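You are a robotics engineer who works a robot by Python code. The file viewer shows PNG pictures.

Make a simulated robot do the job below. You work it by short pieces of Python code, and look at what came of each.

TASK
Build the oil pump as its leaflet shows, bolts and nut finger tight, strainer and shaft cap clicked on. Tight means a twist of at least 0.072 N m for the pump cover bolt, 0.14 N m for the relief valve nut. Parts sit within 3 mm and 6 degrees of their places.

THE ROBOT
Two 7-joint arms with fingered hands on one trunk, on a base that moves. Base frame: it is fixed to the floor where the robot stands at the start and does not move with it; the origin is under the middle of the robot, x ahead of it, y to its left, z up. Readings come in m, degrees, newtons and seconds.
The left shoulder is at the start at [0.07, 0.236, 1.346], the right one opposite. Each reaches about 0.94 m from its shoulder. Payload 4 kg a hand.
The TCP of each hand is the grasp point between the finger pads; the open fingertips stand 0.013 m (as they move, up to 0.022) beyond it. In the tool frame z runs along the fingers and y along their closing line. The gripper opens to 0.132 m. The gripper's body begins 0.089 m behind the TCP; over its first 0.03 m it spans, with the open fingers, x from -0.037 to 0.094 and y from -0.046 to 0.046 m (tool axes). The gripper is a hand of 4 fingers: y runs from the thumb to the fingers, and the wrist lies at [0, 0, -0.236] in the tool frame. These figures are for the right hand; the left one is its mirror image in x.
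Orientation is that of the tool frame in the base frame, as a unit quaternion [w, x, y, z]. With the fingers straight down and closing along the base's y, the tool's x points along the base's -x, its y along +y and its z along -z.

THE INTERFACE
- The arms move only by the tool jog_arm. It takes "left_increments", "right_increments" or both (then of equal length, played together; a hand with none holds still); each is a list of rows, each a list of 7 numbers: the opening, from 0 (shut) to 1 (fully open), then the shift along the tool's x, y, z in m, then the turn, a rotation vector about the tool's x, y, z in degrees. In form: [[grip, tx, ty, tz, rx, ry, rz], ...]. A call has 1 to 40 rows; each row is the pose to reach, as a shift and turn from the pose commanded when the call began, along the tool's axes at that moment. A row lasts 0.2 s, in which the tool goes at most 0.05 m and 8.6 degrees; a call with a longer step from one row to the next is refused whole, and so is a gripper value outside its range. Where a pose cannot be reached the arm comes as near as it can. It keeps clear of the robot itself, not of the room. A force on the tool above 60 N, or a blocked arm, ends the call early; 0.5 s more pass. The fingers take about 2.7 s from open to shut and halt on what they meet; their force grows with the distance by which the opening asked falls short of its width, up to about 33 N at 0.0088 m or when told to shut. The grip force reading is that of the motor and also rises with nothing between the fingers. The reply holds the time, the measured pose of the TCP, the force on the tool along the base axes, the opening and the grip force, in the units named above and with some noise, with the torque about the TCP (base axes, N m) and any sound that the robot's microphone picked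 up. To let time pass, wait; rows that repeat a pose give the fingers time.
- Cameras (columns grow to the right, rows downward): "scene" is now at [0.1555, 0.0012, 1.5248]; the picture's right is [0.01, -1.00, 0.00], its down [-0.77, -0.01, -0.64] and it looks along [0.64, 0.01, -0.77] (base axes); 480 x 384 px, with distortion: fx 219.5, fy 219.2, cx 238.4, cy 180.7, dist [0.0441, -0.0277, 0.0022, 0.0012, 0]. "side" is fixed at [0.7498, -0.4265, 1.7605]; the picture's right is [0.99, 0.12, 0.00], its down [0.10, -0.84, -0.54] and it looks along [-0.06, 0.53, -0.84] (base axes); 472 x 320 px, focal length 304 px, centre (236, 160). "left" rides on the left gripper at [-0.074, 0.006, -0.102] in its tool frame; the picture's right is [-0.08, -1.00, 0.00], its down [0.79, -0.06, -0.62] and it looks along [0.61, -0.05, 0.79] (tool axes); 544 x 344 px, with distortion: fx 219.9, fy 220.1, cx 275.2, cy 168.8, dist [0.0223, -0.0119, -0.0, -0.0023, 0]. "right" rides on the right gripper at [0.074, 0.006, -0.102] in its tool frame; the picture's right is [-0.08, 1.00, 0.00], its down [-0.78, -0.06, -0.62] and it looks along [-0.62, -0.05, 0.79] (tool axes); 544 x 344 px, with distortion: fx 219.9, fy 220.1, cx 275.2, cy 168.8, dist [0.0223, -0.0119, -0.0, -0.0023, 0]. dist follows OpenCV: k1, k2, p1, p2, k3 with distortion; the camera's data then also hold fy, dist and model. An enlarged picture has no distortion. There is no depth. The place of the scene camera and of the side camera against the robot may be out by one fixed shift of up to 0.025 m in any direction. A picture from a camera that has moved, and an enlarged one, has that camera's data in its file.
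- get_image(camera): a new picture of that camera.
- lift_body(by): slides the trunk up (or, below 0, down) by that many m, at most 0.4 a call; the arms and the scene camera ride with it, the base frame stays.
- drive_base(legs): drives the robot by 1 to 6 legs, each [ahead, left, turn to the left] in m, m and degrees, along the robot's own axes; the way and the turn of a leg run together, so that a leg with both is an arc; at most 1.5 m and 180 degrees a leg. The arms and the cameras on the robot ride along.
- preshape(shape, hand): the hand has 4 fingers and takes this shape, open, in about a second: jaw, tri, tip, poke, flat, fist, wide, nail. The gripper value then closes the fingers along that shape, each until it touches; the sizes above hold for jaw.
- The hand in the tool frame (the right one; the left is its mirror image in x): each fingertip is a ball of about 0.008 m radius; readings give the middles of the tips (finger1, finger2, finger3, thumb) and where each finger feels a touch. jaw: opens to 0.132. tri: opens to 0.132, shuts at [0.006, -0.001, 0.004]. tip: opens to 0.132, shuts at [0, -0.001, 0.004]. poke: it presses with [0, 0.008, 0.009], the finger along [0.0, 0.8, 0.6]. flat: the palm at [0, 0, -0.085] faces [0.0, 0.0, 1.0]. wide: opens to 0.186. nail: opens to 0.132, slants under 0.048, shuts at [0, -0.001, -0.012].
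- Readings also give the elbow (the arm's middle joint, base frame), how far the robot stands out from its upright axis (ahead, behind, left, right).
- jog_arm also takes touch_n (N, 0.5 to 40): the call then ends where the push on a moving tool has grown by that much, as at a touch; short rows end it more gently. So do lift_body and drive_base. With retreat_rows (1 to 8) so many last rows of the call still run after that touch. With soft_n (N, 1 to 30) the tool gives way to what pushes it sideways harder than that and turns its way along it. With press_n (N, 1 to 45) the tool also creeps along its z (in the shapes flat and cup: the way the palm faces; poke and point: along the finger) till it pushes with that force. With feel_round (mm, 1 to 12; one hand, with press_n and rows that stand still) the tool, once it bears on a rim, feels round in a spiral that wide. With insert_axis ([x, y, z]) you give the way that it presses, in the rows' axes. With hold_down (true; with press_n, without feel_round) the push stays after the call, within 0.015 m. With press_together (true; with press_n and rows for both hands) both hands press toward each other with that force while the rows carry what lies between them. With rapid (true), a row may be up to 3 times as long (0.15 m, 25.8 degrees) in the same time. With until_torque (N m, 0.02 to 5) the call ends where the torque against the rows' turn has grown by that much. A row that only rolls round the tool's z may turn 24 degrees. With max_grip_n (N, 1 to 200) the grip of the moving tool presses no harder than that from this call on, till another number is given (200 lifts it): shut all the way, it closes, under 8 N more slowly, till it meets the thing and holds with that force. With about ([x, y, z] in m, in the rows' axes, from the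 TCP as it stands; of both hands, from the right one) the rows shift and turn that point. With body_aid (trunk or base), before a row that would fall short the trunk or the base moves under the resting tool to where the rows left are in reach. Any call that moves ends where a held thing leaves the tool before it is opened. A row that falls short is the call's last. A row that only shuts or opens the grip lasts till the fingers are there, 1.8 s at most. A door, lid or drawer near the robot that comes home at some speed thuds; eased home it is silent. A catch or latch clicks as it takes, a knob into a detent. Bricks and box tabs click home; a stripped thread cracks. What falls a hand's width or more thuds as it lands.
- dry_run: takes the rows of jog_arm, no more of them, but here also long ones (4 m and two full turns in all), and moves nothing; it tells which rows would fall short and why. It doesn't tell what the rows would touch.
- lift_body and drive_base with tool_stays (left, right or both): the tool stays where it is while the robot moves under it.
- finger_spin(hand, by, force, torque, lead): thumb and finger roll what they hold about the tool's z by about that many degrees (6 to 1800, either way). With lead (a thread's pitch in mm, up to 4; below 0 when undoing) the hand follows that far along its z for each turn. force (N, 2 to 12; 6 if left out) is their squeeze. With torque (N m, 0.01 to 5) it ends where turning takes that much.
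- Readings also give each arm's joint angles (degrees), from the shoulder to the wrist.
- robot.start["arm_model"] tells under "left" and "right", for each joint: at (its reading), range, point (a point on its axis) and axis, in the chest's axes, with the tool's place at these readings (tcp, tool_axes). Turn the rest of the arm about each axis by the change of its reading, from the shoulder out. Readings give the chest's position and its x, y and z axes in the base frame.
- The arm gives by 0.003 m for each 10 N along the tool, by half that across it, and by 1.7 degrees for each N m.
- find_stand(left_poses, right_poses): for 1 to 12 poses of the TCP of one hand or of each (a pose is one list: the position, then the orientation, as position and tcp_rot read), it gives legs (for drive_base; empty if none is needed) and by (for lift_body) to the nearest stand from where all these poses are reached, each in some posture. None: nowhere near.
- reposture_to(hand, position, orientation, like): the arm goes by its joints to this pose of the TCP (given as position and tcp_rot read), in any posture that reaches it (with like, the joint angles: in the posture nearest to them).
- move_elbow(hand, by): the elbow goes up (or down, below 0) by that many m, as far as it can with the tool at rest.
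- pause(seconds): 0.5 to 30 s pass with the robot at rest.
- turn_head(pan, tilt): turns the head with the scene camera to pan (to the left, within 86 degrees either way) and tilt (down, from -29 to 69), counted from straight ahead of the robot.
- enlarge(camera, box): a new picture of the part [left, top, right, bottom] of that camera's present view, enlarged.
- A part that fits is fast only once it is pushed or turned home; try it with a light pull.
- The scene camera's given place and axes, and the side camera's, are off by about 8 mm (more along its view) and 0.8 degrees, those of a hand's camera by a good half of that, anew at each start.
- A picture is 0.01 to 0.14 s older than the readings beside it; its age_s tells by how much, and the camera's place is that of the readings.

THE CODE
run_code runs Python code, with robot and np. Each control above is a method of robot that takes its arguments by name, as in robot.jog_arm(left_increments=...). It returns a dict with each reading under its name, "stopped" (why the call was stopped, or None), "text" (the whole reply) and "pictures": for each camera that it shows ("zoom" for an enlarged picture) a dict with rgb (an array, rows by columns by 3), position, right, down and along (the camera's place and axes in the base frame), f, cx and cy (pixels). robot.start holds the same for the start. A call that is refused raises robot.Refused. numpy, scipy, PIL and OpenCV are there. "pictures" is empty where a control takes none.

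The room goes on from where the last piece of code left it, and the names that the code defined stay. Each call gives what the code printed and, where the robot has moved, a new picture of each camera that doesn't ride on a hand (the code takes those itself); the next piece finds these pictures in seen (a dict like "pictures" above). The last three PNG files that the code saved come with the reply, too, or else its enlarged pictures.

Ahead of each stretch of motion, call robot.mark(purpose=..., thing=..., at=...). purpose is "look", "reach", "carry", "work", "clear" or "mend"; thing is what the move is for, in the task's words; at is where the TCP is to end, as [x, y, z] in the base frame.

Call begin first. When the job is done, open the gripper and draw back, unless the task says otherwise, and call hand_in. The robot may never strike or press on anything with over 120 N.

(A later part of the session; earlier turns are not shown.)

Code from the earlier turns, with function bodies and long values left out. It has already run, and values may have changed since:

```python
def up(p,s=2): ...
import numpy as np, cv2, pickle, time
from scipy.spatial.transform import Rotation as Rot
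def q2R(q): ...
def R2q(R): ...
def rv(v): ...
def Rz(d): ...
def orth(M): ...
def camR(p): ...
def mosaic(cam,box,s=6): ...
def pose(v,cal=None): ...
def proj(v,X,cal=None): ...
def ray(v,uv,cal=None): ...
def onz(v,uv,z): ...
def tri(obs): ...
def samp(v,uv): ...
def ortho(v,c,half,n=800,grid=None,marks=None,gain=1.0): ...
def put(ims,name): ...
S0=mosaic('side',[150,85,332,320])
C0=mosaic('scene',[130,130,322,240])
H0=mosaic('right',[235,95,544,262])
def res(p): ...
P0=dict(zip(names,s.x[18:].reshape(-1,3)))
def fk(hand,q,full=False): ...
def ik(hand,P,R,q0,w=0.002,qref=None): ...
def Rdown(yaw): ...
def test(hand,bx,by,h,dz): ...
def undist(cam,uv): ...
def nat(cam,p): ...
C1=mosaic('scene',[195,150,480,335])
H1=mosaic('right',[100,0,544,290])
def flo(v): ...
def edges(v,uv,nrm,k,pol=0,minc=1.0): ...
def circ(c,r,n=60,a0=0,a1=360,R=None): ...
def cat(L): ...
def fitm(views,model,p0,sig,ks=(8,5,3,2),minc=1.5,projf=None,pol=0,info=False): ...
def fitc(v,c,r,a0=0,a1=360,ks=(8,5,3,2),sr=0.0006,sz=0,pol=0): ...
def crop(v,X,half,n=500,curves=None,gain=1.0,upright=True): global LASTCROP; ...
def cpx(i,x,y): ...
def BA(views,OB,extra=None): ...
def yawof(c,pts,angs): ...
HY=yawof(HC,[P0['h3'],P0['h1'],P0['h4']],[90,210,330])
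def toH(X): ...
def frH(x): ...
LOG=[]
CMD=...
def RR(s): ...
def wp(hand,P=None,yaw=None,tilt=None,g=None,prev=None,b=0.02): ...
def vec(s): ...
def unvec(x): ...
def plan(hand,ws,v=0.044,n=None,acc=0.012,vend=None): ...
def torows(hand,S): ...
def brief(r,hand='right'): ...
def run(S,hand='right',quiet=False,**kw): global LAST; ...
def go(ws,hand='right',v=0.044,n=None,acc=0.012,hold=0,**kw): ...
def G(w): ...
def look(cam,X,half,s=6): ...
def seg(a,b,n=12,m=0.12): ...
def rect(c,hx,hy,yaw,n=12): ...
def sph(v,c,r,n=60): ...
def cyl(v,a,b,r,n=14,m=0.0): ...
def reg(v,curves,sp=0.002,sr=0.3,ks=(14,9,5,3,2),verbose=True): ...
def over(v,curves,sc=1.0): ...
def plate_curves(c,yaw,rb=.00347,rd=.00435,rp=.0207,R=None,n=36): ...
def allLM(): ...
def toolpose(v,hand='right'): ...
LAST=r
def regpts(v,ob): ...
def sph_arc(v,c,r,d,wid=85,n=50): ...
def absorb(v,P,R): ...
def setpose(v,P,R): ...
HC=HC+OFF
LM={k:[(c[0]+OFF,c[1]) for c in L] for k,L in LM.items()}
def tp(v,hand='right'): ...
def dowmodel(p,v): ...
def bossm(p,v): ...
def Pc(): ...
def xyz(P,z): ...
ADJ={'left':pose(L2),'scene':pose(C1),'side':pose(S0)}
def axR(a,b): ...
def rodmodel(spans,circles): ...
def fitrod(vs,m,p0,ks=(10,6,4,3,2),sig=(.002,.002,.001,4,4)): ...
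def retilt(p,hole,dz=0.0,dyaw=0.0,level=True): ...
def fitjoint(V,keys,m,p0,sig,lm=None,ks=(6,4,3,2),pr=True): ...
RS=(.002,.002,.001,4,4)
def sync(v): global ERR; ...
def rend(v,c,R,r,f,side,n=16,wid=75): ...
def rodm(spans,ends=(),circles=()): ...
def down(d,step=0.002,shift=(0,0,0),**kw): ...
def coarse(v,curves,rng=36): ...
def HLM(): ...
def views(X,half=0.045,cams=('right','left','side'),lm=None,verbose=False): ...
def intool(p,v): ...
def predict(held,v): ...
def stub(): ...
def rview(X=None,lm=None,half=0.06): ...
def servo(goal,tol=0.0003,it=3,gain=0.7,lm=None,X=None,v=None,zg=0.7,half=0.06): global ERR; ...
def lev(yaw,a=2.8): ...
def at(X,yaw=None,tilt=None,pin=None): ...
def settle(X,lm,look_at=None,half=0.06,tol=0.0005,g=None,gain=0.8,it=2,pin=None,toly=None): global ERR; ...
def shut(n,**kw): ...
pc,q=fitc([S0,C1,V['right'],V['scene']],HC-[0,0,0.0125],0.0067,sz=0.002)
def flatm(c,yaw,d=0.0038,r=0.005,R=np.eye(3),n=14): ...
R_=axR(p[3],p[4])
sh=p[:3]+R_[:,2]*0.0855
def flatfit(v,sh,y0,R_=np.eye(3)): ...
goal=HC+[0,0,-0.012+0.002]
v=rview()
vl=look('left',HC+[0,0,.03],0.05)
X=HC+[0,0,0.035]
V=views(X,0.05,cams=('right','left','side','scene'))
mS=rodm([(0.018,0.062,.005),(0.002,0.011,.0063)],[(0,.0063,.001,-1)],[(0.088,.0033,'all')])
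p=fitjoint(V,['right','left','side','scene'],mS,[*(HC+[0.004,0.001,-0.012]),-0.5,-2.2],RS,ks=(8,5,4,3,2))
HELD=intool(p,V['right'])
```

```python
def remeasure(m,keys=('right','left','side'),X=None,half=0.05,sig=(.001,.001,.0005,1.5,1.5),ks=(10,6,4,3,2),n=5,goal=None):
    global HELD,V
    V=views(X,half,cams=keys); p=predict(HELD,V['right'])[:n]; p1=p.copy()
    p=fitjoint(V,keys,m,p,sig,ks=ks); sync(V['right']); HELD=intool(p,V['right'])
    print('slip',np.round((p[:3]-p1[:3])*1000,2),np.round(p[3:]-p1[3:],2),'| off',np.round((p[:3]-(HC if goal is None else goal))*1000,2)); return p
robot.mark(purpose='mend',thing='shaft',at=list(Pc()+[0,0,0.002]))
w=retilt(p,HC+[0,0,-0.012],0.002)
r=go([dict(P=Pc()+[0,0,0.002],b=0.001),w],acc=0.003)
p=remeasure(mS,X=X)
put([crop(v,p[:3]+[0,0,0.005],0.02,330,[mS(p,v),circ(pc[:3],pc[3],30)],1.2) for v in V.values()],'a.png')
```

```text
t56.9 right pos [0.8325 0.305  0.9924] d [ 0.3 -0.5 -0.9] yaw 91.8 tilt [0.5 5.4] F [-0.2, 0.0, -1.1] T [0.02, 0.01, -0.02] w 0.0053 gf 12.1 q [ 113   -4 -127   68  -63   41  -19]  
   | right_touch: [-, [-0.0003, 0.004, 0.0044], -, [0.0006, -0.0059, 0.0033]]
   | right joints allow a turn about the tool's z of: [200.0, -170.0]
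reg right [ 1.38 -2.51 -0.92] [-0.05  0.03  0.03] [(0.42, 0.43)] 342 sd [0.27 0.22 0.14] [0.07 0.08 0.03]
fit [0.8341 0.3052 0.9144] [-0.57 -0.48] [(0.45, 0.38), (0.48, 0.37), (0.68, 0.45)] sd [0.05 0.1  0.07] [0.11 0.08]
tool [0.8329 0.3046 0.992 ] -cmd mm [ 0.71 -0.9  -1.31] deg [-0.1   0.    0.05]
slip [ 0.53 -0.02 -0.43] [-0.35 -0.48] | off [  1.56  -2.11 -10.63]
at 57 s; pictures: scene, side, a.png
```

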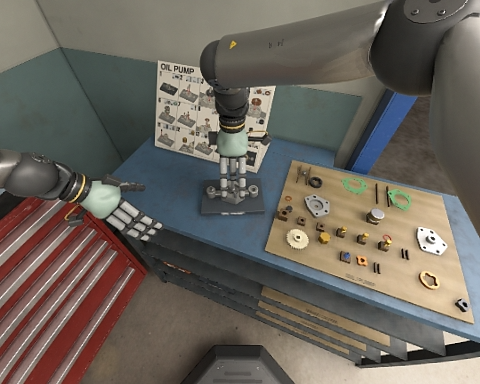

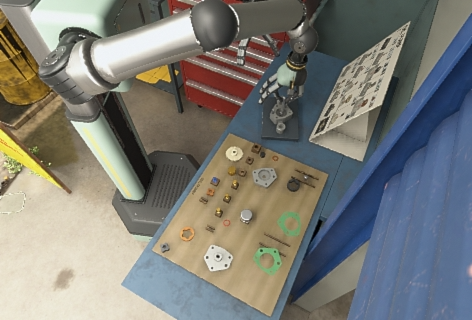

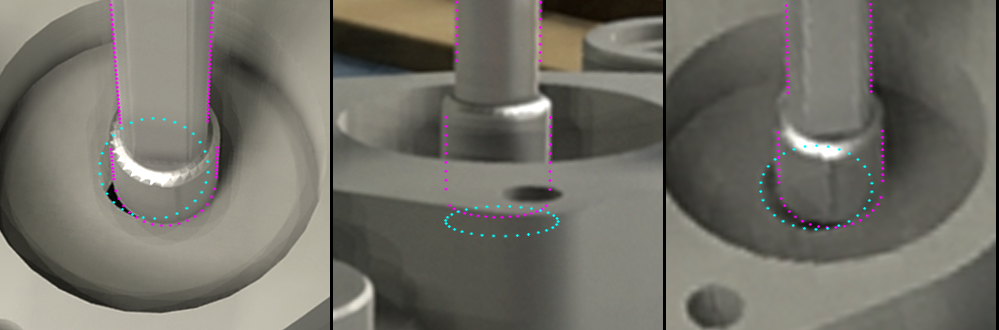

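```python
def jac(q):
    P,R=fk('right',q); J=np.zeros((6,7))
    for j in range(7):
        d=np.zeros(7); d[j]=0.01; P2,R2=fk('right',q+d); J[:3,j]=(P2-P)/0.01*1000; J[3:,j]=np.degrees(Rot.from_matrix(R2@R.T).as_rotvec())/0.01
    return J
prev=None
for h,s_,r_ in LOG:
    q=np.array(r_['right_joint angles']); e=(np.array(r_['right_position'])-s_['P'])*1000
    eo=np.degrees(Rot.from_matrix(q2R(r_['right_tcp_rot'])@RR(s_).T).as_rotvec())
    print('%5.1f'%r_['time_s'],q,np.round(e,1),np.round(eo,2),'' if prev is None else np.round((s_['P']-prev)*1000,1),r_['chest position'],r_['left_position']); prev=s_['P']
J=jac(q); print(J); print(np.linalg.svd(J)[2][-1])
stub()
```

```text
12.9 [ 112.5   32.5 -127.5  110.5  -60.5    9.4    4.9] [-2.  -0.5 -0.7] [-0.13  0.19 -0.08]  [0.2489, 0.29, 1.2653] [0.7268, 0.5264, 0.9751]
 16.7 [ 108.2   -7.9 -124.1   63.4  -64.2   32.1    3.9] [-1.  -2.1  1.9] [-0.13  0.19 -0.08] [108.2 226.9  43.7] [0.2499, 0.2923, 1.2644] [0.7269, 0.5265, 0.9751]
 18.1 [ 106.8   -6.8 -124.    62.2  -63.6   34.6    2.3] [-2.2 -1.9  0.8] [-0.07 -0.27  0.08] [-2.1 -1.  -5.8] [0.25, 0.2924, 1.2644] [0.7268, 0.5266, 0.975]
 20.9 [ 105.2   -7.7 -124.8   60.3  -62.9   34.3    1.8] [-0.9 -0.6  2.6] [-0.07 -0.27  0.08] [  1.5   0.4 -16. ] [0.2496, 0.2922, 1.2643] [0.7267, 0.5264, 0.975]
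 22.6 [ 105.2   -7.6 -124.7   60.5  -62.9   34.1    1.9] [-0.9 -0.1  0.1] [-0.13 -0.18 -0.01] [0.  0.  2.4] [0.25, 0.2924, 1.2644] [0.7269, 0.5266, 0.9751]
 25.9 [ 113.3   43.  -126.   115.5  -65.2    6.9   -0.6] [-3.2 -3.5  0. ] [-0.09 -0.07  0.08] [-126.  -275.8  -13.8] [0.2481, 0.2908, 1.2676] [0.7275, 0.5249, 0.9769]
 27.8 [ 110.6   42.7 -122.8  114.5  -67.2    6.1   33.6] [-1.2 -0.5 -0.1] [-0.03  0.11  0.02] [ 1.7  3.9 -3.3] [0.2487, 0.2903, 1.2641] [0.7276, 0.5248, 0.977]
 30.5 [ 109.9   43.2 -123.2  114.3  -66.8    5.4   32.9] [-0.7 -2.2 -0.1] [-0.11 -0.03  0.28] [-0.9 -2.6 -7. ] [0.2486, 0.2905, 1.2641] [0.7275, 0.5249, 0.9769]
 32.1 [ 109.8   43.1 -123.2  114.5  -66.7    5.2   33.1] [-2.3 -1.6 -0.3] [-0.14  0.07  0.28] [-0.2  0.6 -0.4] [0.2486, 0.2904, 1.2641] [0.7275, 0.5248, 0.977]
 35.6 [ 108.5    3.2 -117.1   82.2  -66.6   21.6   44. ] [-3.2 -0.  -0. ] [-0.14  0.07  0.28] [ 80.6 240.3  41.3] [0.2504, 0.2918, 1.2658] [0.7275, 0.5252, 0.9769]
 36.9 [ 107.5    5.  -116.5   82.4  -65.    21.7   43.2] [-2.1  1.8  0.8] [-0.19  0.05  0.17] [ 1.1 -0.5 -2.8] [0.2505, 0.2919, 1.2658] [0.7275, 0.5252, 0.9769]
 37.5 [ 107.6    5.3 -116.5   82.8  -65.    21.5   43.3] [-2.5 -0.4  0.4] [-0.19  0.05  0.17] [-0.5 -0.9 -0.1] [0.2505, 0.2919, 1.2658] [0.7276, 0.5252, 0.9769]
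 38.0 [ 107.6    5.3 -116.5   82.8  -65.    21.5   43.2] [-2.1 -0.4  0.3] [-0.19  0.05  0.17] [-0.5  0.3  0.2] [0.2505, 0.2919, 1.2658] [0.7276, 0.5253, 0.9768]
 38.5 [ 107.6    5.3 -116.5   82.8  -65.    21.5   43.2] [-1.8 -0.5  0.1] [-0.19  0.05  0.17] [-0.4  0.1  0.1] [0.2505, 0.2919, 1.2658] [0.7276, 0.5253, 0.9768]
 41.0 [ 106.1    5.  -116.9   82.3  -64.3   20.4   43.1] [-1.7 -0.7  1.7] [-0.19  0.05  0.17] [  0.   0. -16.] [0.2503, 0.2919, 1.2658] [0.7275, 0.5252, 0.9768]
 42.7 [ 106.1    5.  -117.    82.3  -64.3   20.4   43.2] [-1.6 -0.7  0.2] [-0.19  0.05  0.17] [0.  0.  1.1] [0.2505, 0.2919, 1.2658] [0.7275, 0.5253, 0.9769]
 45.6 [ 117.1   24.8 -123.7  104.2  -63.    21.3    7.2] [-1.3  0.3  1.1] [-0.17  0.03  0.09] [ -43.7 -140.9   35.8] [0.2483, 0.2919, 1.266] [0.7275, 0.5252, 0.9768]
 47.0 [ 115.8   25.1 -124.2  104.1  -62.3   19.9    7. ] [-1.2  0.6  1.7] [-0.17  0.03  0.09] [ -0.   -1.7 -12.3] [0.2483, 0.2919, 1.266] [0.7275, 0.5253, 0.9769]
 47.5 [ 115.8   25.1 -124.2  104.2  -62.4   19.9    7. ] [-1.4  0.   1.7] [-0.17  0.03  0.09] [ 0.1  0.5 -0. ] [0.2483, 0.2918, 1.266] [0.7275, 0.5252, 0.9769]
 49.0 [ 115.8   25.  -124.1  104.1  -62.4   19.9    7. ] [-1.9  0.7  1.2] [-0.17  0.03  0.09] [0. 0. 0.] [0.2484, 0.2918, 1.266] [0.7275, 0.5252, 0.9768]
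 51.9 [ 115.    -4.  -125.5   70.4  -63.3   38.2  -17. ] [-0.2 -0.4  0.4] [ 0.04  0.12 -0.09] [ 74.  151.4  39.6] [0.2493, 0.2915, 1.2645] [0.7278, 0.5247, 0.9758]
 53.2 [ 113.9   -3.4 -125.3   71.5  -62.7   36.5  -16.3] [-0.8 -0.1  0.4] [ 0.04  0.12 -0.09] [ -1.9  -1.2 -11.6] [0.2493, 0.2913, 1.2645] [0.7277, 0.5244, 0.9759]
 53.9 [ 114.    -3.6 -125.2   71.3  -62.7   36.6  -16.3] [-2.7  1.2  0.7] [ 0.04  0.12 -0.09] [ 0.9  0.7 -0. ] [0.2493, 0.2914, 1.2645] [0.7278, 0.5245, 0.9758]
 54.6 [ 113.8   -3.6 -125.4   71.   -62.7   36.7  -16.5] [-2.6  0.1 -0.7] [ 0.04  0.12 -0.09] [ 1.  -0.7 -0.5] [0.2494, 0.2914, 1.2645] [0.7278, 0.5245, 0.9758]
 55.8 [ 113.6   -3.9 -125.5   70.6  -62.7   36.7  -16.6] [-2.2  1.3 19.2] [ 0.04  0.12 -0.09] [  0.   0. -20.] [0.2492, 0.2914, 1.2644] [0.7277, 0.5245, 0.9757]
 56.9 [ 113.2   -4.5 -126.7   67.7  -63.2   40.7  -19. ] [ 0.3 -0.5 -0.9] [-0.09  0.03 -0.1 ] [-0.6 -1.3 20.8] [0.2494, 0.2914, 1.2645] [0.7278, 0.5245, 0.9759]
[[ 4.6715  3.9797 -2.0852 -6.4844  1.3266 -3.924   0.0004]
 [-0.0018 -6.3868  7.8316 -0.0507  4.296   1.2187 -0.0006]
 [ 8.9827  1.7226  3.2661 -3.2267 -0.0707  0.3562 -0.    ]
 [ 0.      0.3974  0.9148 -0.3615  0.7783  0.2952 -0.0874]
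 [-1.      0.0001  0.0784  0.5957 -0.2307  0.9553  0.0103]
 [-0.0002 -0.9177  0.3961  0.7172  0.584  -0.016  -0.9961]]
[ 0.2561 -0.0977 -0.4698  0.2073  0.6221  0.3232  0.412 ]
at 57 s; pictures: a.png
```

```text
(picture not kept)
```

```python
def shift(d,quiet=True,**kw):
    s=dict(CMD['right'],P=Pc()+np.asarray(d,float)); return run([s,s],quiet=quiet,**kw)
for i in range(3):
    e=HC+[0,0,-0.012+0.001]-p[:3]
    if np.linalg.norm(e[:2])<0.0006: break
    r=shift(e*[0.85,0.85,0.7]); print(r['right_grip_width'])
    p=remeasure(mS,('right','side'),X=X,ks=(6,4,3,2))
put([crop(v,p[:3]+[0,0,0.005],0.02,330,[mS(p,v),circ(pc[:3],pc[3],30)],1.2) for v in V.values()],'a.png')
```

```text
0.0053
reg right [ 1.15 -1.34  0.32] [-0.06  0.01  0.03] [(0.44, 0.32)] 342 sd [0.26 0.2  0.14] [0.07 0.08 0.03]
fit [0.8325 0.306  0.9138] [-1.1  -0.42] [(0.48, 0.3), (0.63, 0.52)] sd [0.05 0.11 0.26] [0.12 0.09]
tool [0.8313 0.306  0.9919] -cmd mm [ 0.47 -1.33 -1.18] deg [-0.16  0.02  0.  ]
slip [-0.04 -0.42 -0.47] [-0.5   0.03] | off [ -0.06  -1.24 -11.25]
0.0053
reg right [ 1.74  0.72 -0.68] [-0.03  0.02 -0.03] [(0.38, 0.23)] 335 sd [0.27 0.21 0.17] [0.07 0.08 0.03]
fit [0.8319 0.3082 0.9152] [-0.51 -0.41] [(0.45, 0.28), (0.63, 0.49)] sd [0.05 0.11 0.25] [0.12 0.08]
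tool [0.8308 0.3073 0.993 ] -cmd mm [-0.13 -1.03 -0.18] deg [-0.14 -0.02 -0.01]
slip [-0.06  0.78  0.24] [0.57 0.09] | off [-0.61  0.92 -9.83]
0.0057
reg right [ 0.57 -0.81  0.1 ] [-0.03  0.01 -0.03] [(0.42, 0.26)] 338 sd [0.26 0.21 0.15] [0.07 0.08 0.03]
fit [0.8322 0.3076 0.9142] [-0.31 -0.26] [(0.44, 0.3), (0.68, 0.47)] sd [0.05 0.11 0.25] [0.11 0.08]
tool [0.8312 0.3065 0.9919] -cmd mm [-0.23 -1.07 -0.45] deg [-0.14  0.07  0.01]
slip [-0.03  0.23  0.06] [0.19 0.05] | off [ -0.35   0.34 -10.85]
at 59 s; pictures: scene, side, a.png
```

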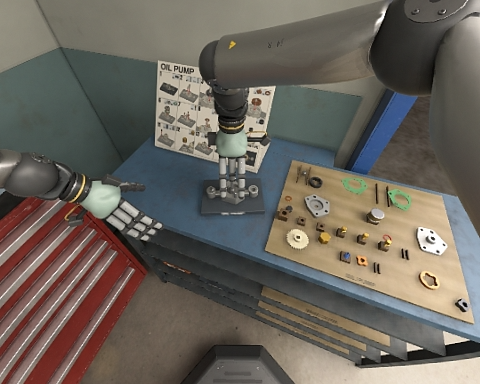

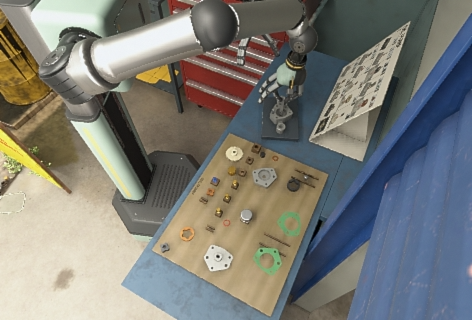

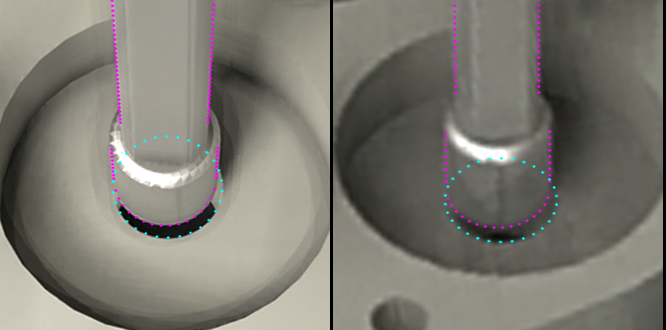

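```python
robot.mark(purpose='carry',thing='shaft',at=list(Pc()-[0,0,0.015]))
r=down(0.018,step=0.0015,shift=[0.0002,-0.0002,0],touch_n=3)
p=remeasure(mS,('right','left','side'),X=X)
put([crop(v,HC+[0,0,0.02],0.05,450,[mS(p,v)],1.2) for v in V.values()],'a.png')
```

```text
t61.9 right pos [0.8296 0.3081 0.9784] d [-2.   0.7  4. ] yaw 91.8 tilt [0.5 5.4] F [-0.4, 0.9, 1.0] T [0.03, -0.01, 0.01] w 0.0055 gf 12.0 q [ 112   -5 -127   68  -63   39  -18] STOP: stopped in row 14 (right hand): the force on the tool changed by as much as was asked; the commanded pose now lies on the row's line, as far along as the tool got
   | right_touch: [-, [0.0006, 0.0041, 0.0051], -, [-0.0003, -0.0052, 0.0028]]
   | right joints allow a turn about the tool's z of: [200.0, -170.0]
   | stopped in row 14 (right hand): the force on the tool changed by as much as was asked; the commanded pose now lies on the row's line, as far along as the tool got
reg right [ 0.31  0.27 -0.61] [-0.05  0.01 -0.02] [(0.32, 0.31)] 336 sd [0.24 0.21 0.15] [0.07 0.08 0.03]
fit [0.8325 0.3073 0.8991] [-0.95 -0.77] [(0.4, 0.33), (0.44, 0.36), (0.59, 0.23)] sd [0.06 0.21 0.08] [0.18 0.09]
tool [0.831  0.3074 0.9764] -cmd mm [-0.64  0.   -1.67] deg [-0.12  0.    0.03]
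slip [ 0.45 -1.25  0.4 ] [-0.69 -0.46] | off [ -0.02  -0.01 -25.92]
at 62 s; pictures: scene, side, a.png
```

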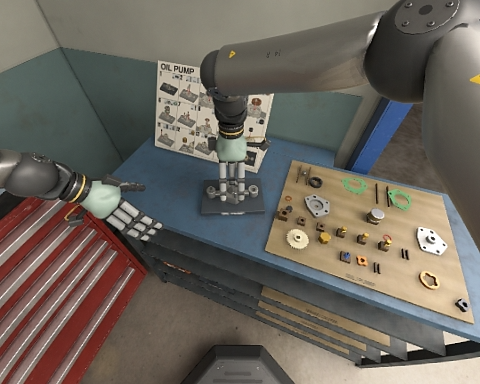

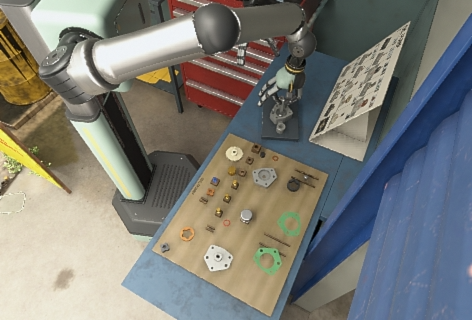

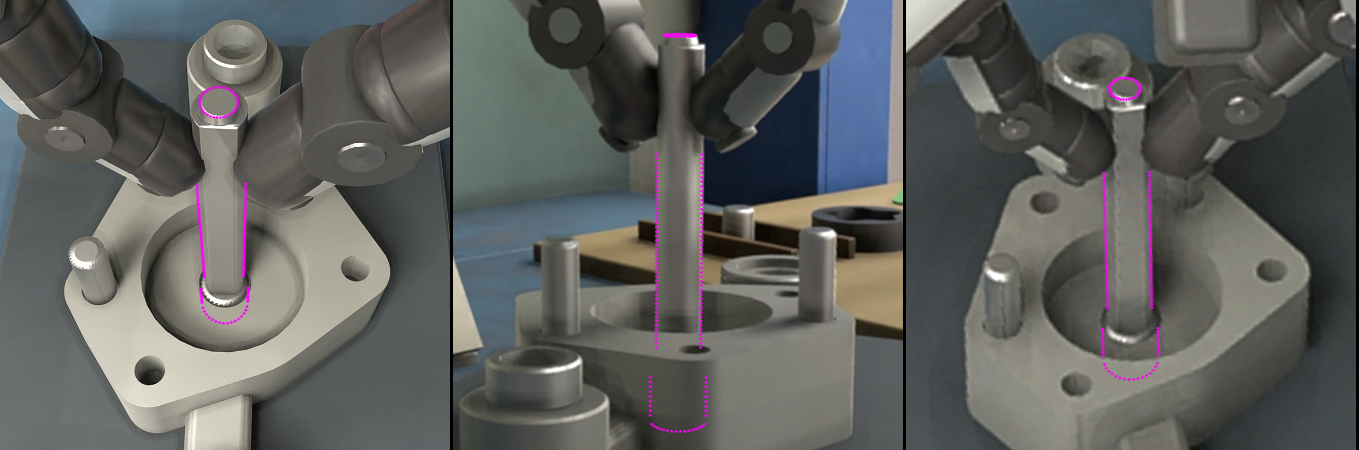

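```python
CMD['right']['P'][2]=toolpose(V['right'])[0][2]+0.0008
print({k:P0[k] for k in ('bout','bin','oin','oout')})
put([ortho(H1,P0['bout'],0.025,400,0.01,gain=2.2),ortho(S0,P0['bout'],0.025,400,0.01,gain=2.2),ortho(H0,P0['oout'],0.025,400,0.01),ortho(C1,P0['oout'],0.025,400,0.01)],'a.png')
put([ortho(H0,P0['bin'],0.018,400,0.01,gain=1.3),ortho(S0,P0['bin'],0.018,400,0.01,gain=1.3),ortho(H1,P0['oin'],0.018,400,0.01),ortho(S0,P0['oin'],0.018,400,0.01)],'b.png')
```

```text
{'bout': array([0.8872, 0.0327, 0.8987]), 'bin': array([ 0.5293, -0.2118,  0.8985]), 'oin': array([ 0.6287, -0.0231,  0.8946]), 'oout': array([ 0.5838, -0.1651,  0.8951])}
at 62 s; pictures: a.png, b.png
```

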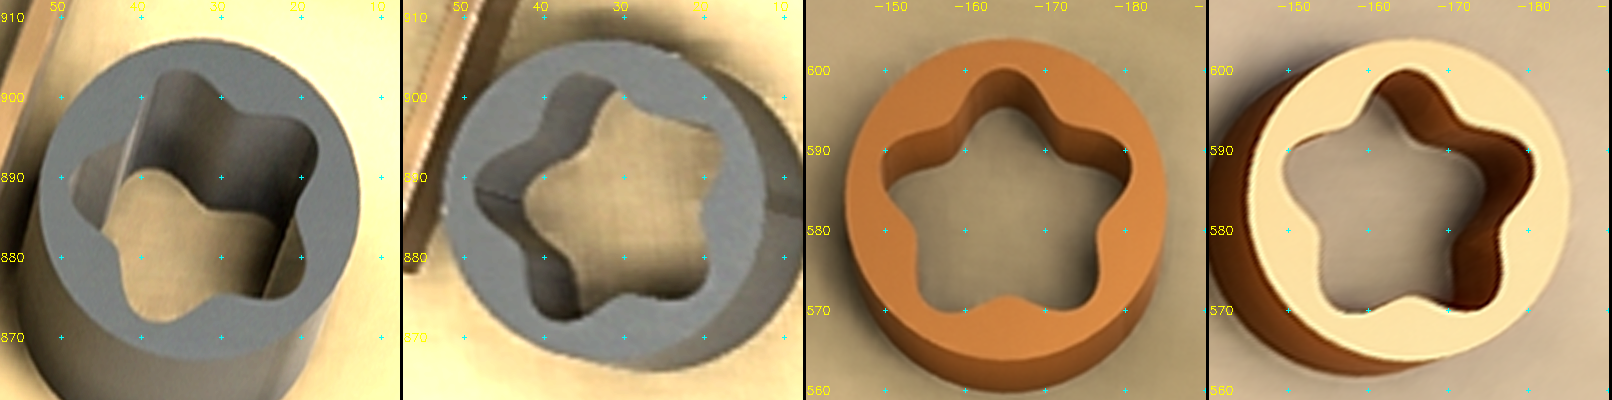

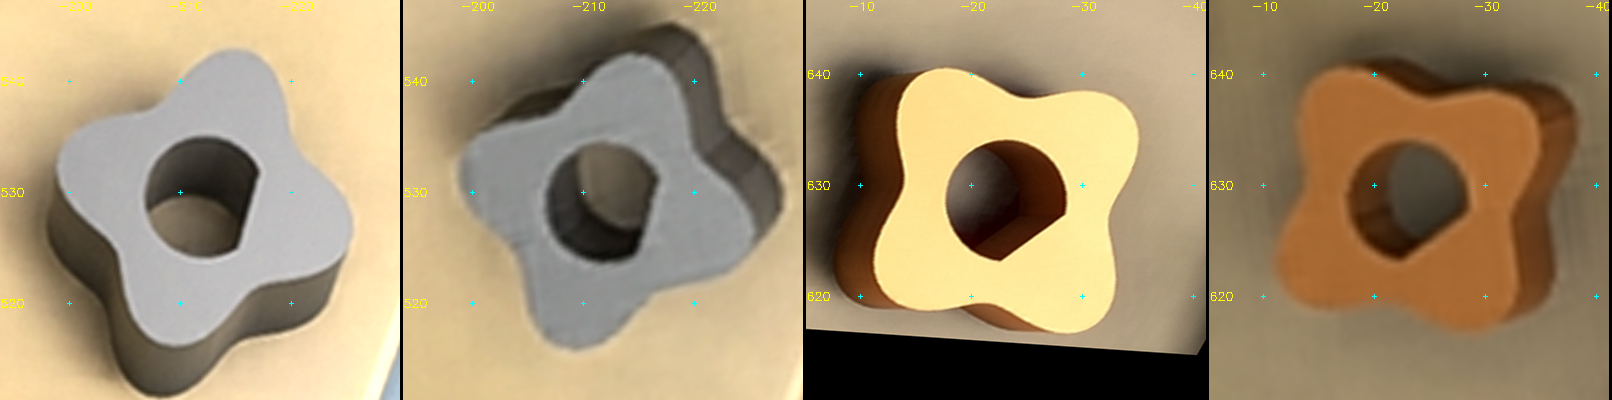

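```python
lib = r'''
def polar(c,M,co,k,n=100):
    a=np.linspace(0,2*np.pi,n,endpoint=False); r=sum(x*np.cos(i*k*a) for i,x in enumerate(co)); dr=sum(-x*i*k*np.sin(i*k*a) for i,x in enumerate(co))
    d=np.stack([np.cos(a),np.sin(a),0*a],1); t=np.stack([-np.sin(a),np.cos(a),0*a],1); T=t*r[:,None]+d*np.reshape(dr,(-1,1))
    return np.asarray(c)+(d*r[:,None])@M.T,(T/np.linalg.norm(T,axis=1,keepdims=True))@M.T
def PM(p): return axR(p[3],p[4])@Rz(p[5])
def dhole(c,M,r=0.0054,d=0.0042):
    a=np.degrees(np.arccos(d/r)); return cat([circ(c,r,36,a+6,360-a,M),flatm(c,0,d,r,M,12)])
def innerm(p,v,co=None,rd=None):
    M=PM(p); return cat([polar(p[:3],M,CI if co is None else co,4),dhole(p[:3],M,*(DH if rd is None else rd))])
def outerm(p,v,co=None,ro=None):
    M=PM(p); return cat([polar(p[:3],M,CO if co is None else co,5),circ(p[:3],RO if ro is None else ro,80,R=M)])
'''
open('lib14.py','w').write(lib); exec(lib)
PR={}
for n,vs,y0 in (('bin',[H0,S0,C1,C0],-104),('oin',[H1,S0,C1,H0],-144)):
    p,q=fitm(vs,lambda p,v:innerm(p,v,p[6:9],p[9:11]),[*P0[n],0,0,y0,.0114,.002,0.0002,.0054,.0042],[.001,.001,.001,0,0,5,.0005,.0005,.0003,.0003,.0003],ks=(7,5,3,2)); PR[n]=p[:6]; print(n,p[:6],p[6:]*1000,q)
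    if n=='bin': CI=p[6:9]; DH=p[9:11]
for n,vs,y0 in (('bout',[H1,S0,C0],10),('oout',[H0,S0,C1],0)):
    p,q=fitm(vs,lambda p,v:outerm(p,v,p[6:10],p[10]),[*P0[n],0,0,y0,.0143,.0022,0,0,.0202],[.001,.001,.001,0,0,5,.0005,.0005,.0003,.0003,.0003],ks=(7,5,3,2)); PR[n]=p[:6]; print(n,p[:6],p[6:]*1000,q)
    if n=='oout': CO=p[6:10]; RO=p[10]
from scipy.spatial import cKDTree
def gap(dy_in=0,dy_out=0):
    A=polar([0,0,0],Rz(dy_in),CI,4,720)[0]; B=polar([.0022,0,0],Rz(180+dy_out),CO,5,1440)[0]
    d,i=cKDTree(B).query(A); out=np.linalg.norm(A-[.0022,0,0],axis=1)>np.linalg.norm(B[i]-[.0022,0,0],axis=1)
    return np.where(out,-d,d).min()*1000
print([(a,round(gap(0,a),2)) for a in (-6,-4,-2,0,2,4,6)])
put([crop(H0,P0['bin'],0.02,350,[innerm(PR['bin'],0)]),crop(H1,P0['oin'],0.02,350,[innerm(PR['oin'],0)]),crop(H1,P0['bout'],0.025,350,[outerm(PR['bout'],0)],2),crop(H0,P0['oout'],0.025,350,[outerm(PR['oout'],0)])],'a.png')
```

```text
bin [   0.5292   -0.2122    0.8992    0.        0.     -105.6355] [11.5127  2.1524  0.0155  5.4098  4.0767] [(0.89, 0.08), (0.88, 0.1), (0.91, 0.11), (0.87, 0.4)]
oin [   0.6286   -0.023     0.8949    0.        0.     -144.2101] [11.5309  2.1782  0.012   5.4453  4.1047] [(0.87, 0.21), (0.88, 0.15), (0.91, 0.22), (0.77, 0.45)]
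bout [ 0.8872  0.0327  0.8986  0.      0.     11.5826] [14.2256  2.1656 -0.0105 -0.0012 20.1143] [(0.81, 0.13), (0.84, 0.13), (0.78, 0.18)]
oout [ 0.5838 -0.1651  0.895   0.      0.      0.9296] [14.2198  2.1782 -0.0082 -0.0083 20.0978] [(0.93, 0.08), (0.92, 0.08), (0.93, 0.1)]
[(-6, np.float64(-0.53)), (-4, np.float64(-0.23)), (-2, np.float64(0.07)), (0, np.float64(0.38)), (2, np.float64(0.07)), (4, np.float64(-0.23)), (6, np.float64(-0.53))]
at 62 s; pictures: a.png
```

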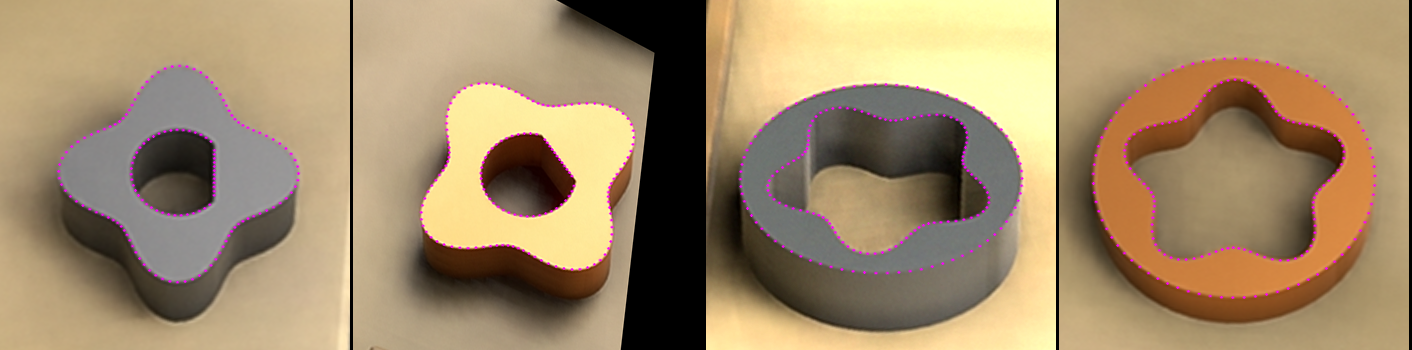

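```python
for h,s_,r_ in LOG[-9::4]: print(r_['right_grip_width'],r_['right_fingertips'])
ZB=0.8873; PR['bout'][2]=0.8989; PR['bin'][2]=0.8989
robot.mark(purpose='clear',thing='shaft',at=list(xyz(Pc(),1.02)))
r=run([dict(CMD['right'],g=G(0.024))],quiet=True)
r=go(dict(P=xyz(Pc(),1.02),tilt=[0,0,0],g=G(0.05)),quiet=True)
ERR=np.array([-0.001,-0.001,-0.0006])
T=np.r_[PR['bout'][:2],0.935]-ERR
robot.mark(purpose='reach',thing='black outer rotor',at=list(xyz(T,0.905)))
r=robot.preshape(shape='nail',hand='right'); CMD['right']['g']=1.0; print(r['right_grip_width'],r['right_fingertips'])
r=go([dict(P=xyz(T,1.0),yaw=60,g=G(0.048),b=0.05),dict(P=T)],acc=0.008); print(r['right_fingertips'])
X=np.r_[PR['bout'][:2],0.925]
V=views(X,0.06,cams=('right','left','side','scene'),lm=allLM()); sync(V['right'])
put([crop(v,X,0.06,420,gain=1.4) for v in V.values()],'a.png')
vl=look('left',HC+[0,0,.03],0.05); setpose(vl,*ADJ['left']); vs_=look('side',HC+[0,0,.03],0.05); vc=look('scene',HC+[0,0,.03],0.05); setpose(vc,*ADJ['scene'])
put([crop(w,HC+[0,0,.025],0.05,400,gain=1.2) for w in (vl,vs_,vc)],'b.png')
```

```text
0.0068 [[0.0233, 0.0804, 0.0024], [-0.0001, 0.0093, 0.0046], [-0.0233, 0.0803, 0.0033], [0.0001, -0.013, 0.0033]]
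0.0053 [[0.0229, 0.0783, 0.0039], [-0.0001, 0.0093, 0.0046], [-0.0235, 0.0771, 0.0038], [-0.0005, -0.013, 0.0033]]
0.0055 [[0.0229, 0.0783, 0.0039], [-0.0001, 0.0093, 0.0046], [-0.0235, 0.0771, 0.0038], [-0.0005, -0.013, 0.0033]]
0.132 [[0.0234, 0.1016, -0.0116], [0.0, 0.0728, 0.0057], [-0.0232, 0.1017, -0.0127], [-0.0005, -0.0739, 0.0053]]
t68.6 right pos [0.8884 0.0342 0.9357] d [0.2 0.5 0.1] yaw 60.1 tilt [-0.3  0.3] F [-1.1, -0.4, 0.1] T [0.02, -0.01, 0.01] w 0.0483 gf 0.1 q [ 106   26 -127   71  -67   23  -15]  
   | right joints allow a turn about the tool's z of: [190.0, -170.0]
[[0.0232, 0.1028, -0.0125], [-0.0001, 0.0314, -0.0105], [-0.0232, 0.1032, -0.0129], [0.0001, -0.0349, -0.0104]]
reg right [-1.03 -1.38 -0.42] [-0.06 -0.15 -0.08] [(0.61, 0.36)] 232 sd [0.2  0.18 0.11] [0.07 0.06 0.02]
tool [0.8883 0.0332 0.9358] -cmd mm [ 0.1  -0.49  0.17] deg [-0.18  0.16  0.12]
at 69 s; pictures: scene, side, a.png, b.png
```

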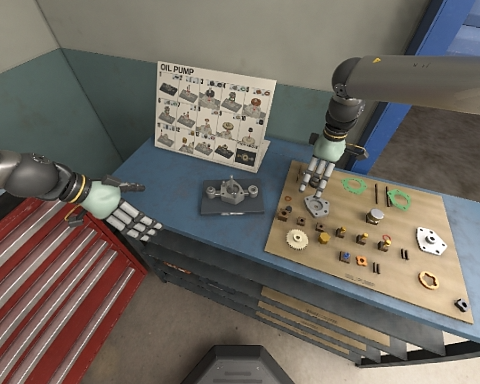

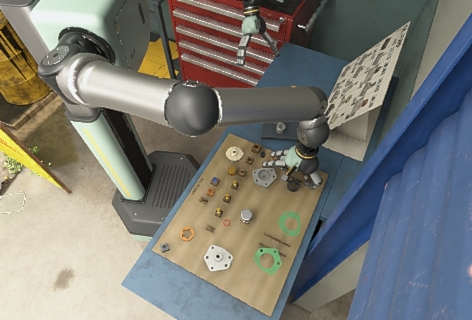

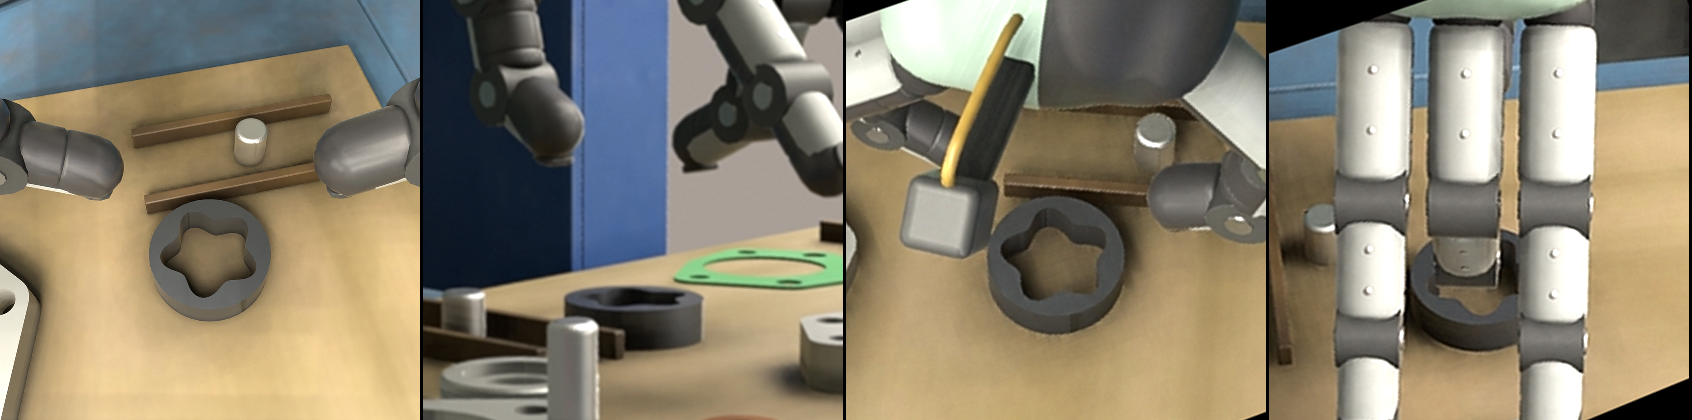

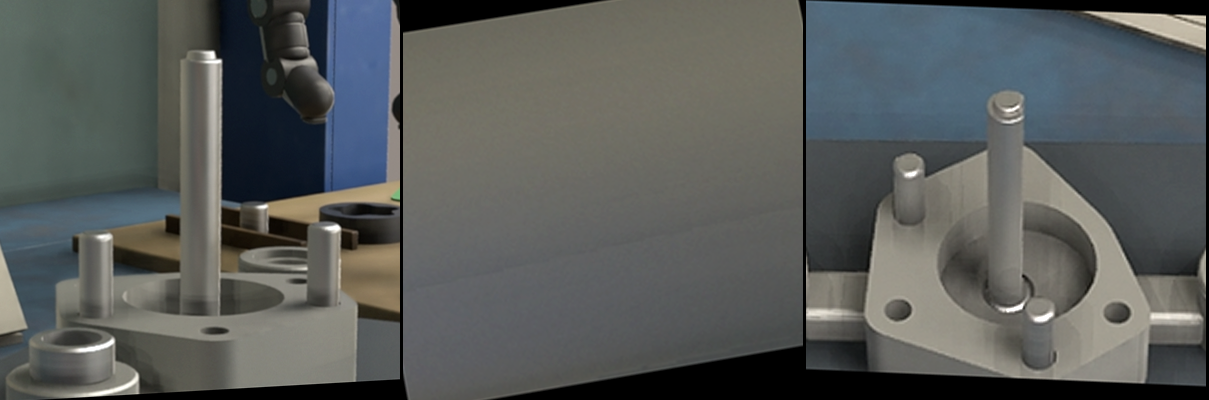

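```python
for h,s_,r_ in LOG: print(round(s_['g']*132,1),r_['right_grip_width'],r_['right_grip_force'],r_['right_fingertips'][0]) if s_['g']==0 and r_['time_s'] in (12.9,16.7,20.9,32.1,35.6,41.0,49.0,51.9) else None
Pt,Rt=toolpose(V['right']); tips=np.array(r['right_fingertips'])
def toolplane(v,Pt,Rt,x,y0,y1,z0,z1,k=14000,gain=1.8,grid=0.005):
    ys=np.arange(y0,y1,1/k); zs=np.arange(z0,z1,1/k)
    Gd=Pt+x*Rt[:,0]+ys[None,:,None]*Rt[:,1]+zs[:,None,None]*Rt[:,2]
    im=np.ascontiguousarray(np.clip(samp(v,proj(v,Gd))*float(gain),0,255).astype(np.uint8))
    for y in np.arange(np.ceil(y0/grid),y1/grid)*grid:
        cv2.putText(im,'%.0f'%(y*1000),(int((y-y0)*k)-8,10),0,0.4,(255,255,0),1)
        for z in np.arange(np.ceil(z0/grid),z1/grid)*grid: cv2.drawMarker(im,(int((y-y0)*k),int((z-z0)*k)),(0,255,255),cv2.MARKER_CROSS,5,1)
    for z in np.arange(np.ceil(z0/grid),z1/grid)*grid: cv2.putText(im,'%.0f'%(z*1000),(0,int((z-z0)*k)+4),0,0.4,(255,255,0),1)
    return im
put(toolplane(V['left'],Pt,Rt,0,-0.065,0.065,-0.04,0.01,k=11000),'a.png')
put([crop(V['right'],Pt+Rt@tips[i],0.02,400,gain=1.6) for i in (1,3)],'b.png')
```

```text
0.0 0.0044 9.9 [0.0227, 0.0924, -0.0033]
0.0 0.0044 10.1 [0.0228, 0.0889, 0.0002]
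0.0 0.0045 9.6 [0.0228, 0.0889, 0.0002]
0.0 0.0065 9.8 [0.0234, 0.0919, -0.0025]
0.0 0.0064 10.1 [0.0232, 0.078, 0.0045]
0.0 0.0065 9.6 [0.0232, 0.078, 0.0045]
0.0 0.0068 12.0 [0.0233, 0.094, -0.005]
0.0 0.0068 11.8 [0.0233, 0.0804, 0.0024]
at 69 s; pictures: a.png, b.png
```

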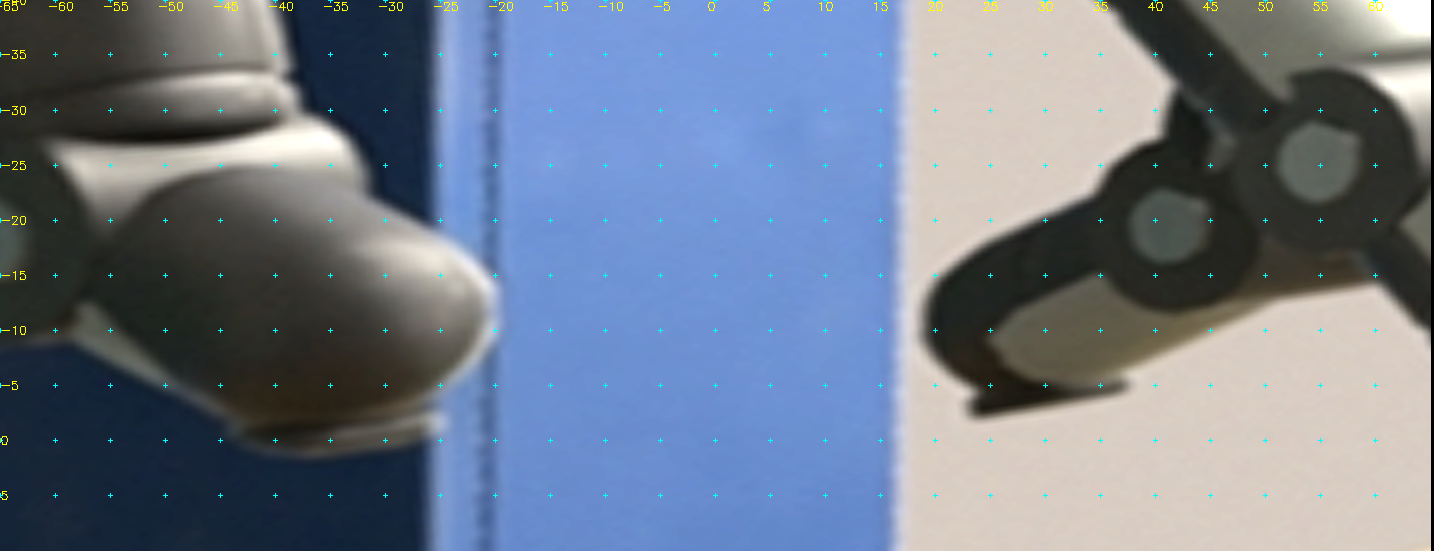

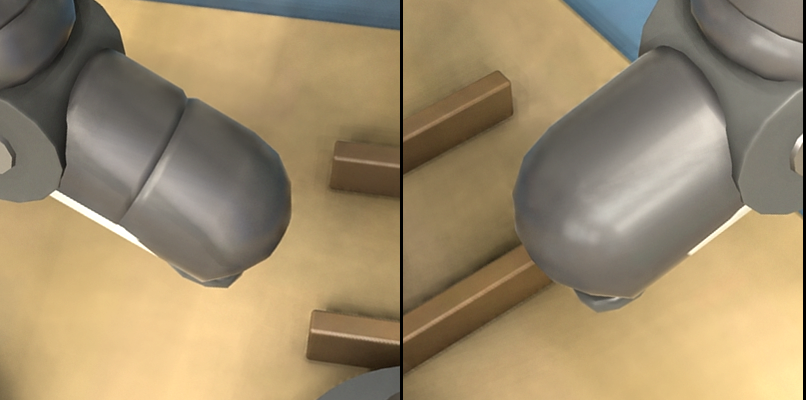

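```python
r=robot.preshape(shape='tip',hand='right'); CMD['right']['g']=1.0
LMb=lambda *ex: sum([LM[k] for k in LM if k not in ex],[])
LM['bout']=[outerm(PR['bout'],0)]; LM['oout']=[outerm(PR['oout'],0)]; LM['bin']=[innerm(PR['bin'],0)]; LM['oin']=[innerm(PR['oin'],0)]
PINW=np.array([0,-0.0005,0.0133])
X=np.r_[PR['bout'][:2],ZB+0.003]
r=go(dict(P=at(X+[0,0,0.014],pin=PINW),g=G(0.05)),n=9); print(r['right_fingertips'])
v=rview([X],allLM(),0.07); sync(v)
v=settle(X,allLM(),[X],0.07,pin=PINW,g=G(0.047),it=2,tol=0.0007,toly=0.001)
print(LAST['right_fingertips'],LAST['right_grip_width'])
vl=look('left',X,0.05); setpose(vl,*ADJ['left'])
put([crop(w,X+[0,0,0.005],0.05,600,gain=1.3) for w in (v,vl)],'a.png')
```

```text
t72.4 right pos [0.8857 0.0322 0.9187] d [-1.  -1.2  1.3] yaw 60.1 tilt [-0.3  0.3] F [-0.4, 0.5, 0.0] T [-0.03, 0.01, -0.02] w 0.05 gf 0.1 q [ 104   26 -127   71  -65   22  -14]  
   | right joints allow a turn about the tool's z of: [190.0, -170.0]
[[0.0232, 0.0992, -0.0089], [0.0004, 0.0319, 0.0047], [-0.0239, 0.0985, -0.0087], [0.0002, -0.0352, 0.003]]
tool [0.885  0.0322 0.9183] -cmd mm [-1.69 -1.23  0.91] deg [-0.21  0.33  0.07]
 ERR [-0.86 -1.62 -1.17] [(0.78, 0.21)]
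 left over (tool) mm [-0.24  0.67 -2.08]
 ERR [-1.22 -1.81 -0.34] [(0.85, 0.22)]
 left over (tool) mm [-0.38 -0.08  0.83]
[[0.0228, 0.0979, -0.0086], [0.0004, 0.0319, 0.0047], [-0.0231, 0.0981, -0.0084], [0.0001, -0.0326, 0.003]] 0.048
at 76 s; pictures: scene, side, a.png
```

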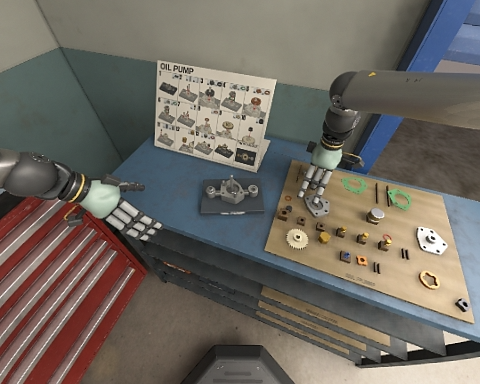

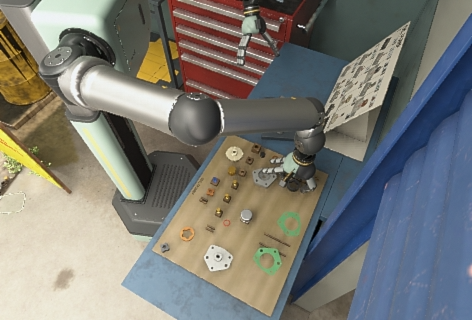

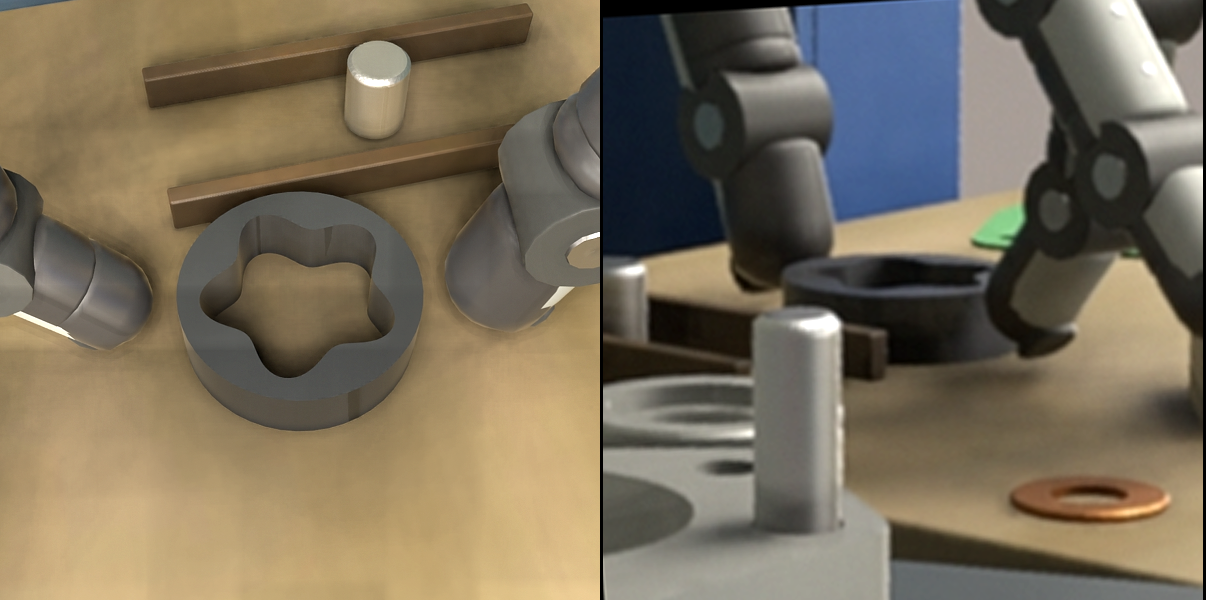

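```python
def grip(w,n,dP=(0,0,0),**kw):
    s=dict(CMD['right'],P=Pc()+np.asarray(dP,float)); S=([s] if np.linalg.norm(dP)>0 else [])+[dict(s,g=G(w))]
    r=run(S,max_grip_n=n,**kw); print(np.array(r['right_fingertips'])*1000); return r
r=grip(0.034,10,[0,0,-0.0008])
v=rview([X],LMb('bout'),0.07); print(v['q']); sync(v)
p,q=fitm([v],outerm,PR['bout'],[.001,.001,.0005,2,2,2],ks=(10,6,4,3,2)); print(p,q); HELD=intool(p,v); print(HELD[0]*1000)
put(crop(v,X+[0,0,0.005],0.045,500,[outerm(p,0)],gain=1.3),'a.png')
```

```text
t77.0 right pos [0.8875 0.0333 0.9047] d [-0.2 -1.2  0.7] yaw 60.1 tilt [-0.3  0.3] F [0.7, 0.3, 0.1] T [-0.02, 0.02, -0.02] w 0.0372 gf 9.7 q [ 102   26 -124   69  -66   20  -16]  
   | right_touch: [-, [-0.0003, 0.0189, 0.0036], -, [0.0016, -0.0214, 0.0055]]
   | right joints allow a turn about the tool's z of: [200.0, -170.0]
[[ 23.1  89.8  -3.1]
 [  0.1  25.    4.4]
 [-23.3  92.   -2.4]
 [ -0.6 -27.8   2.8]]
[(0.6, 0.05)]
tool [0.8872 0.0326 0.9039] -cmd mm [-0.55 -1.84 -0.09] deg [-0.18  0.37  0.1 ]
[ 0.888   0.0319  0.8992  1.1225  1.0409 10.5937] [(0.75, 0.2)]
[ 0.1711 -1.1035  4.6506]
at 77 s; pictures: scene, side, a.png
```

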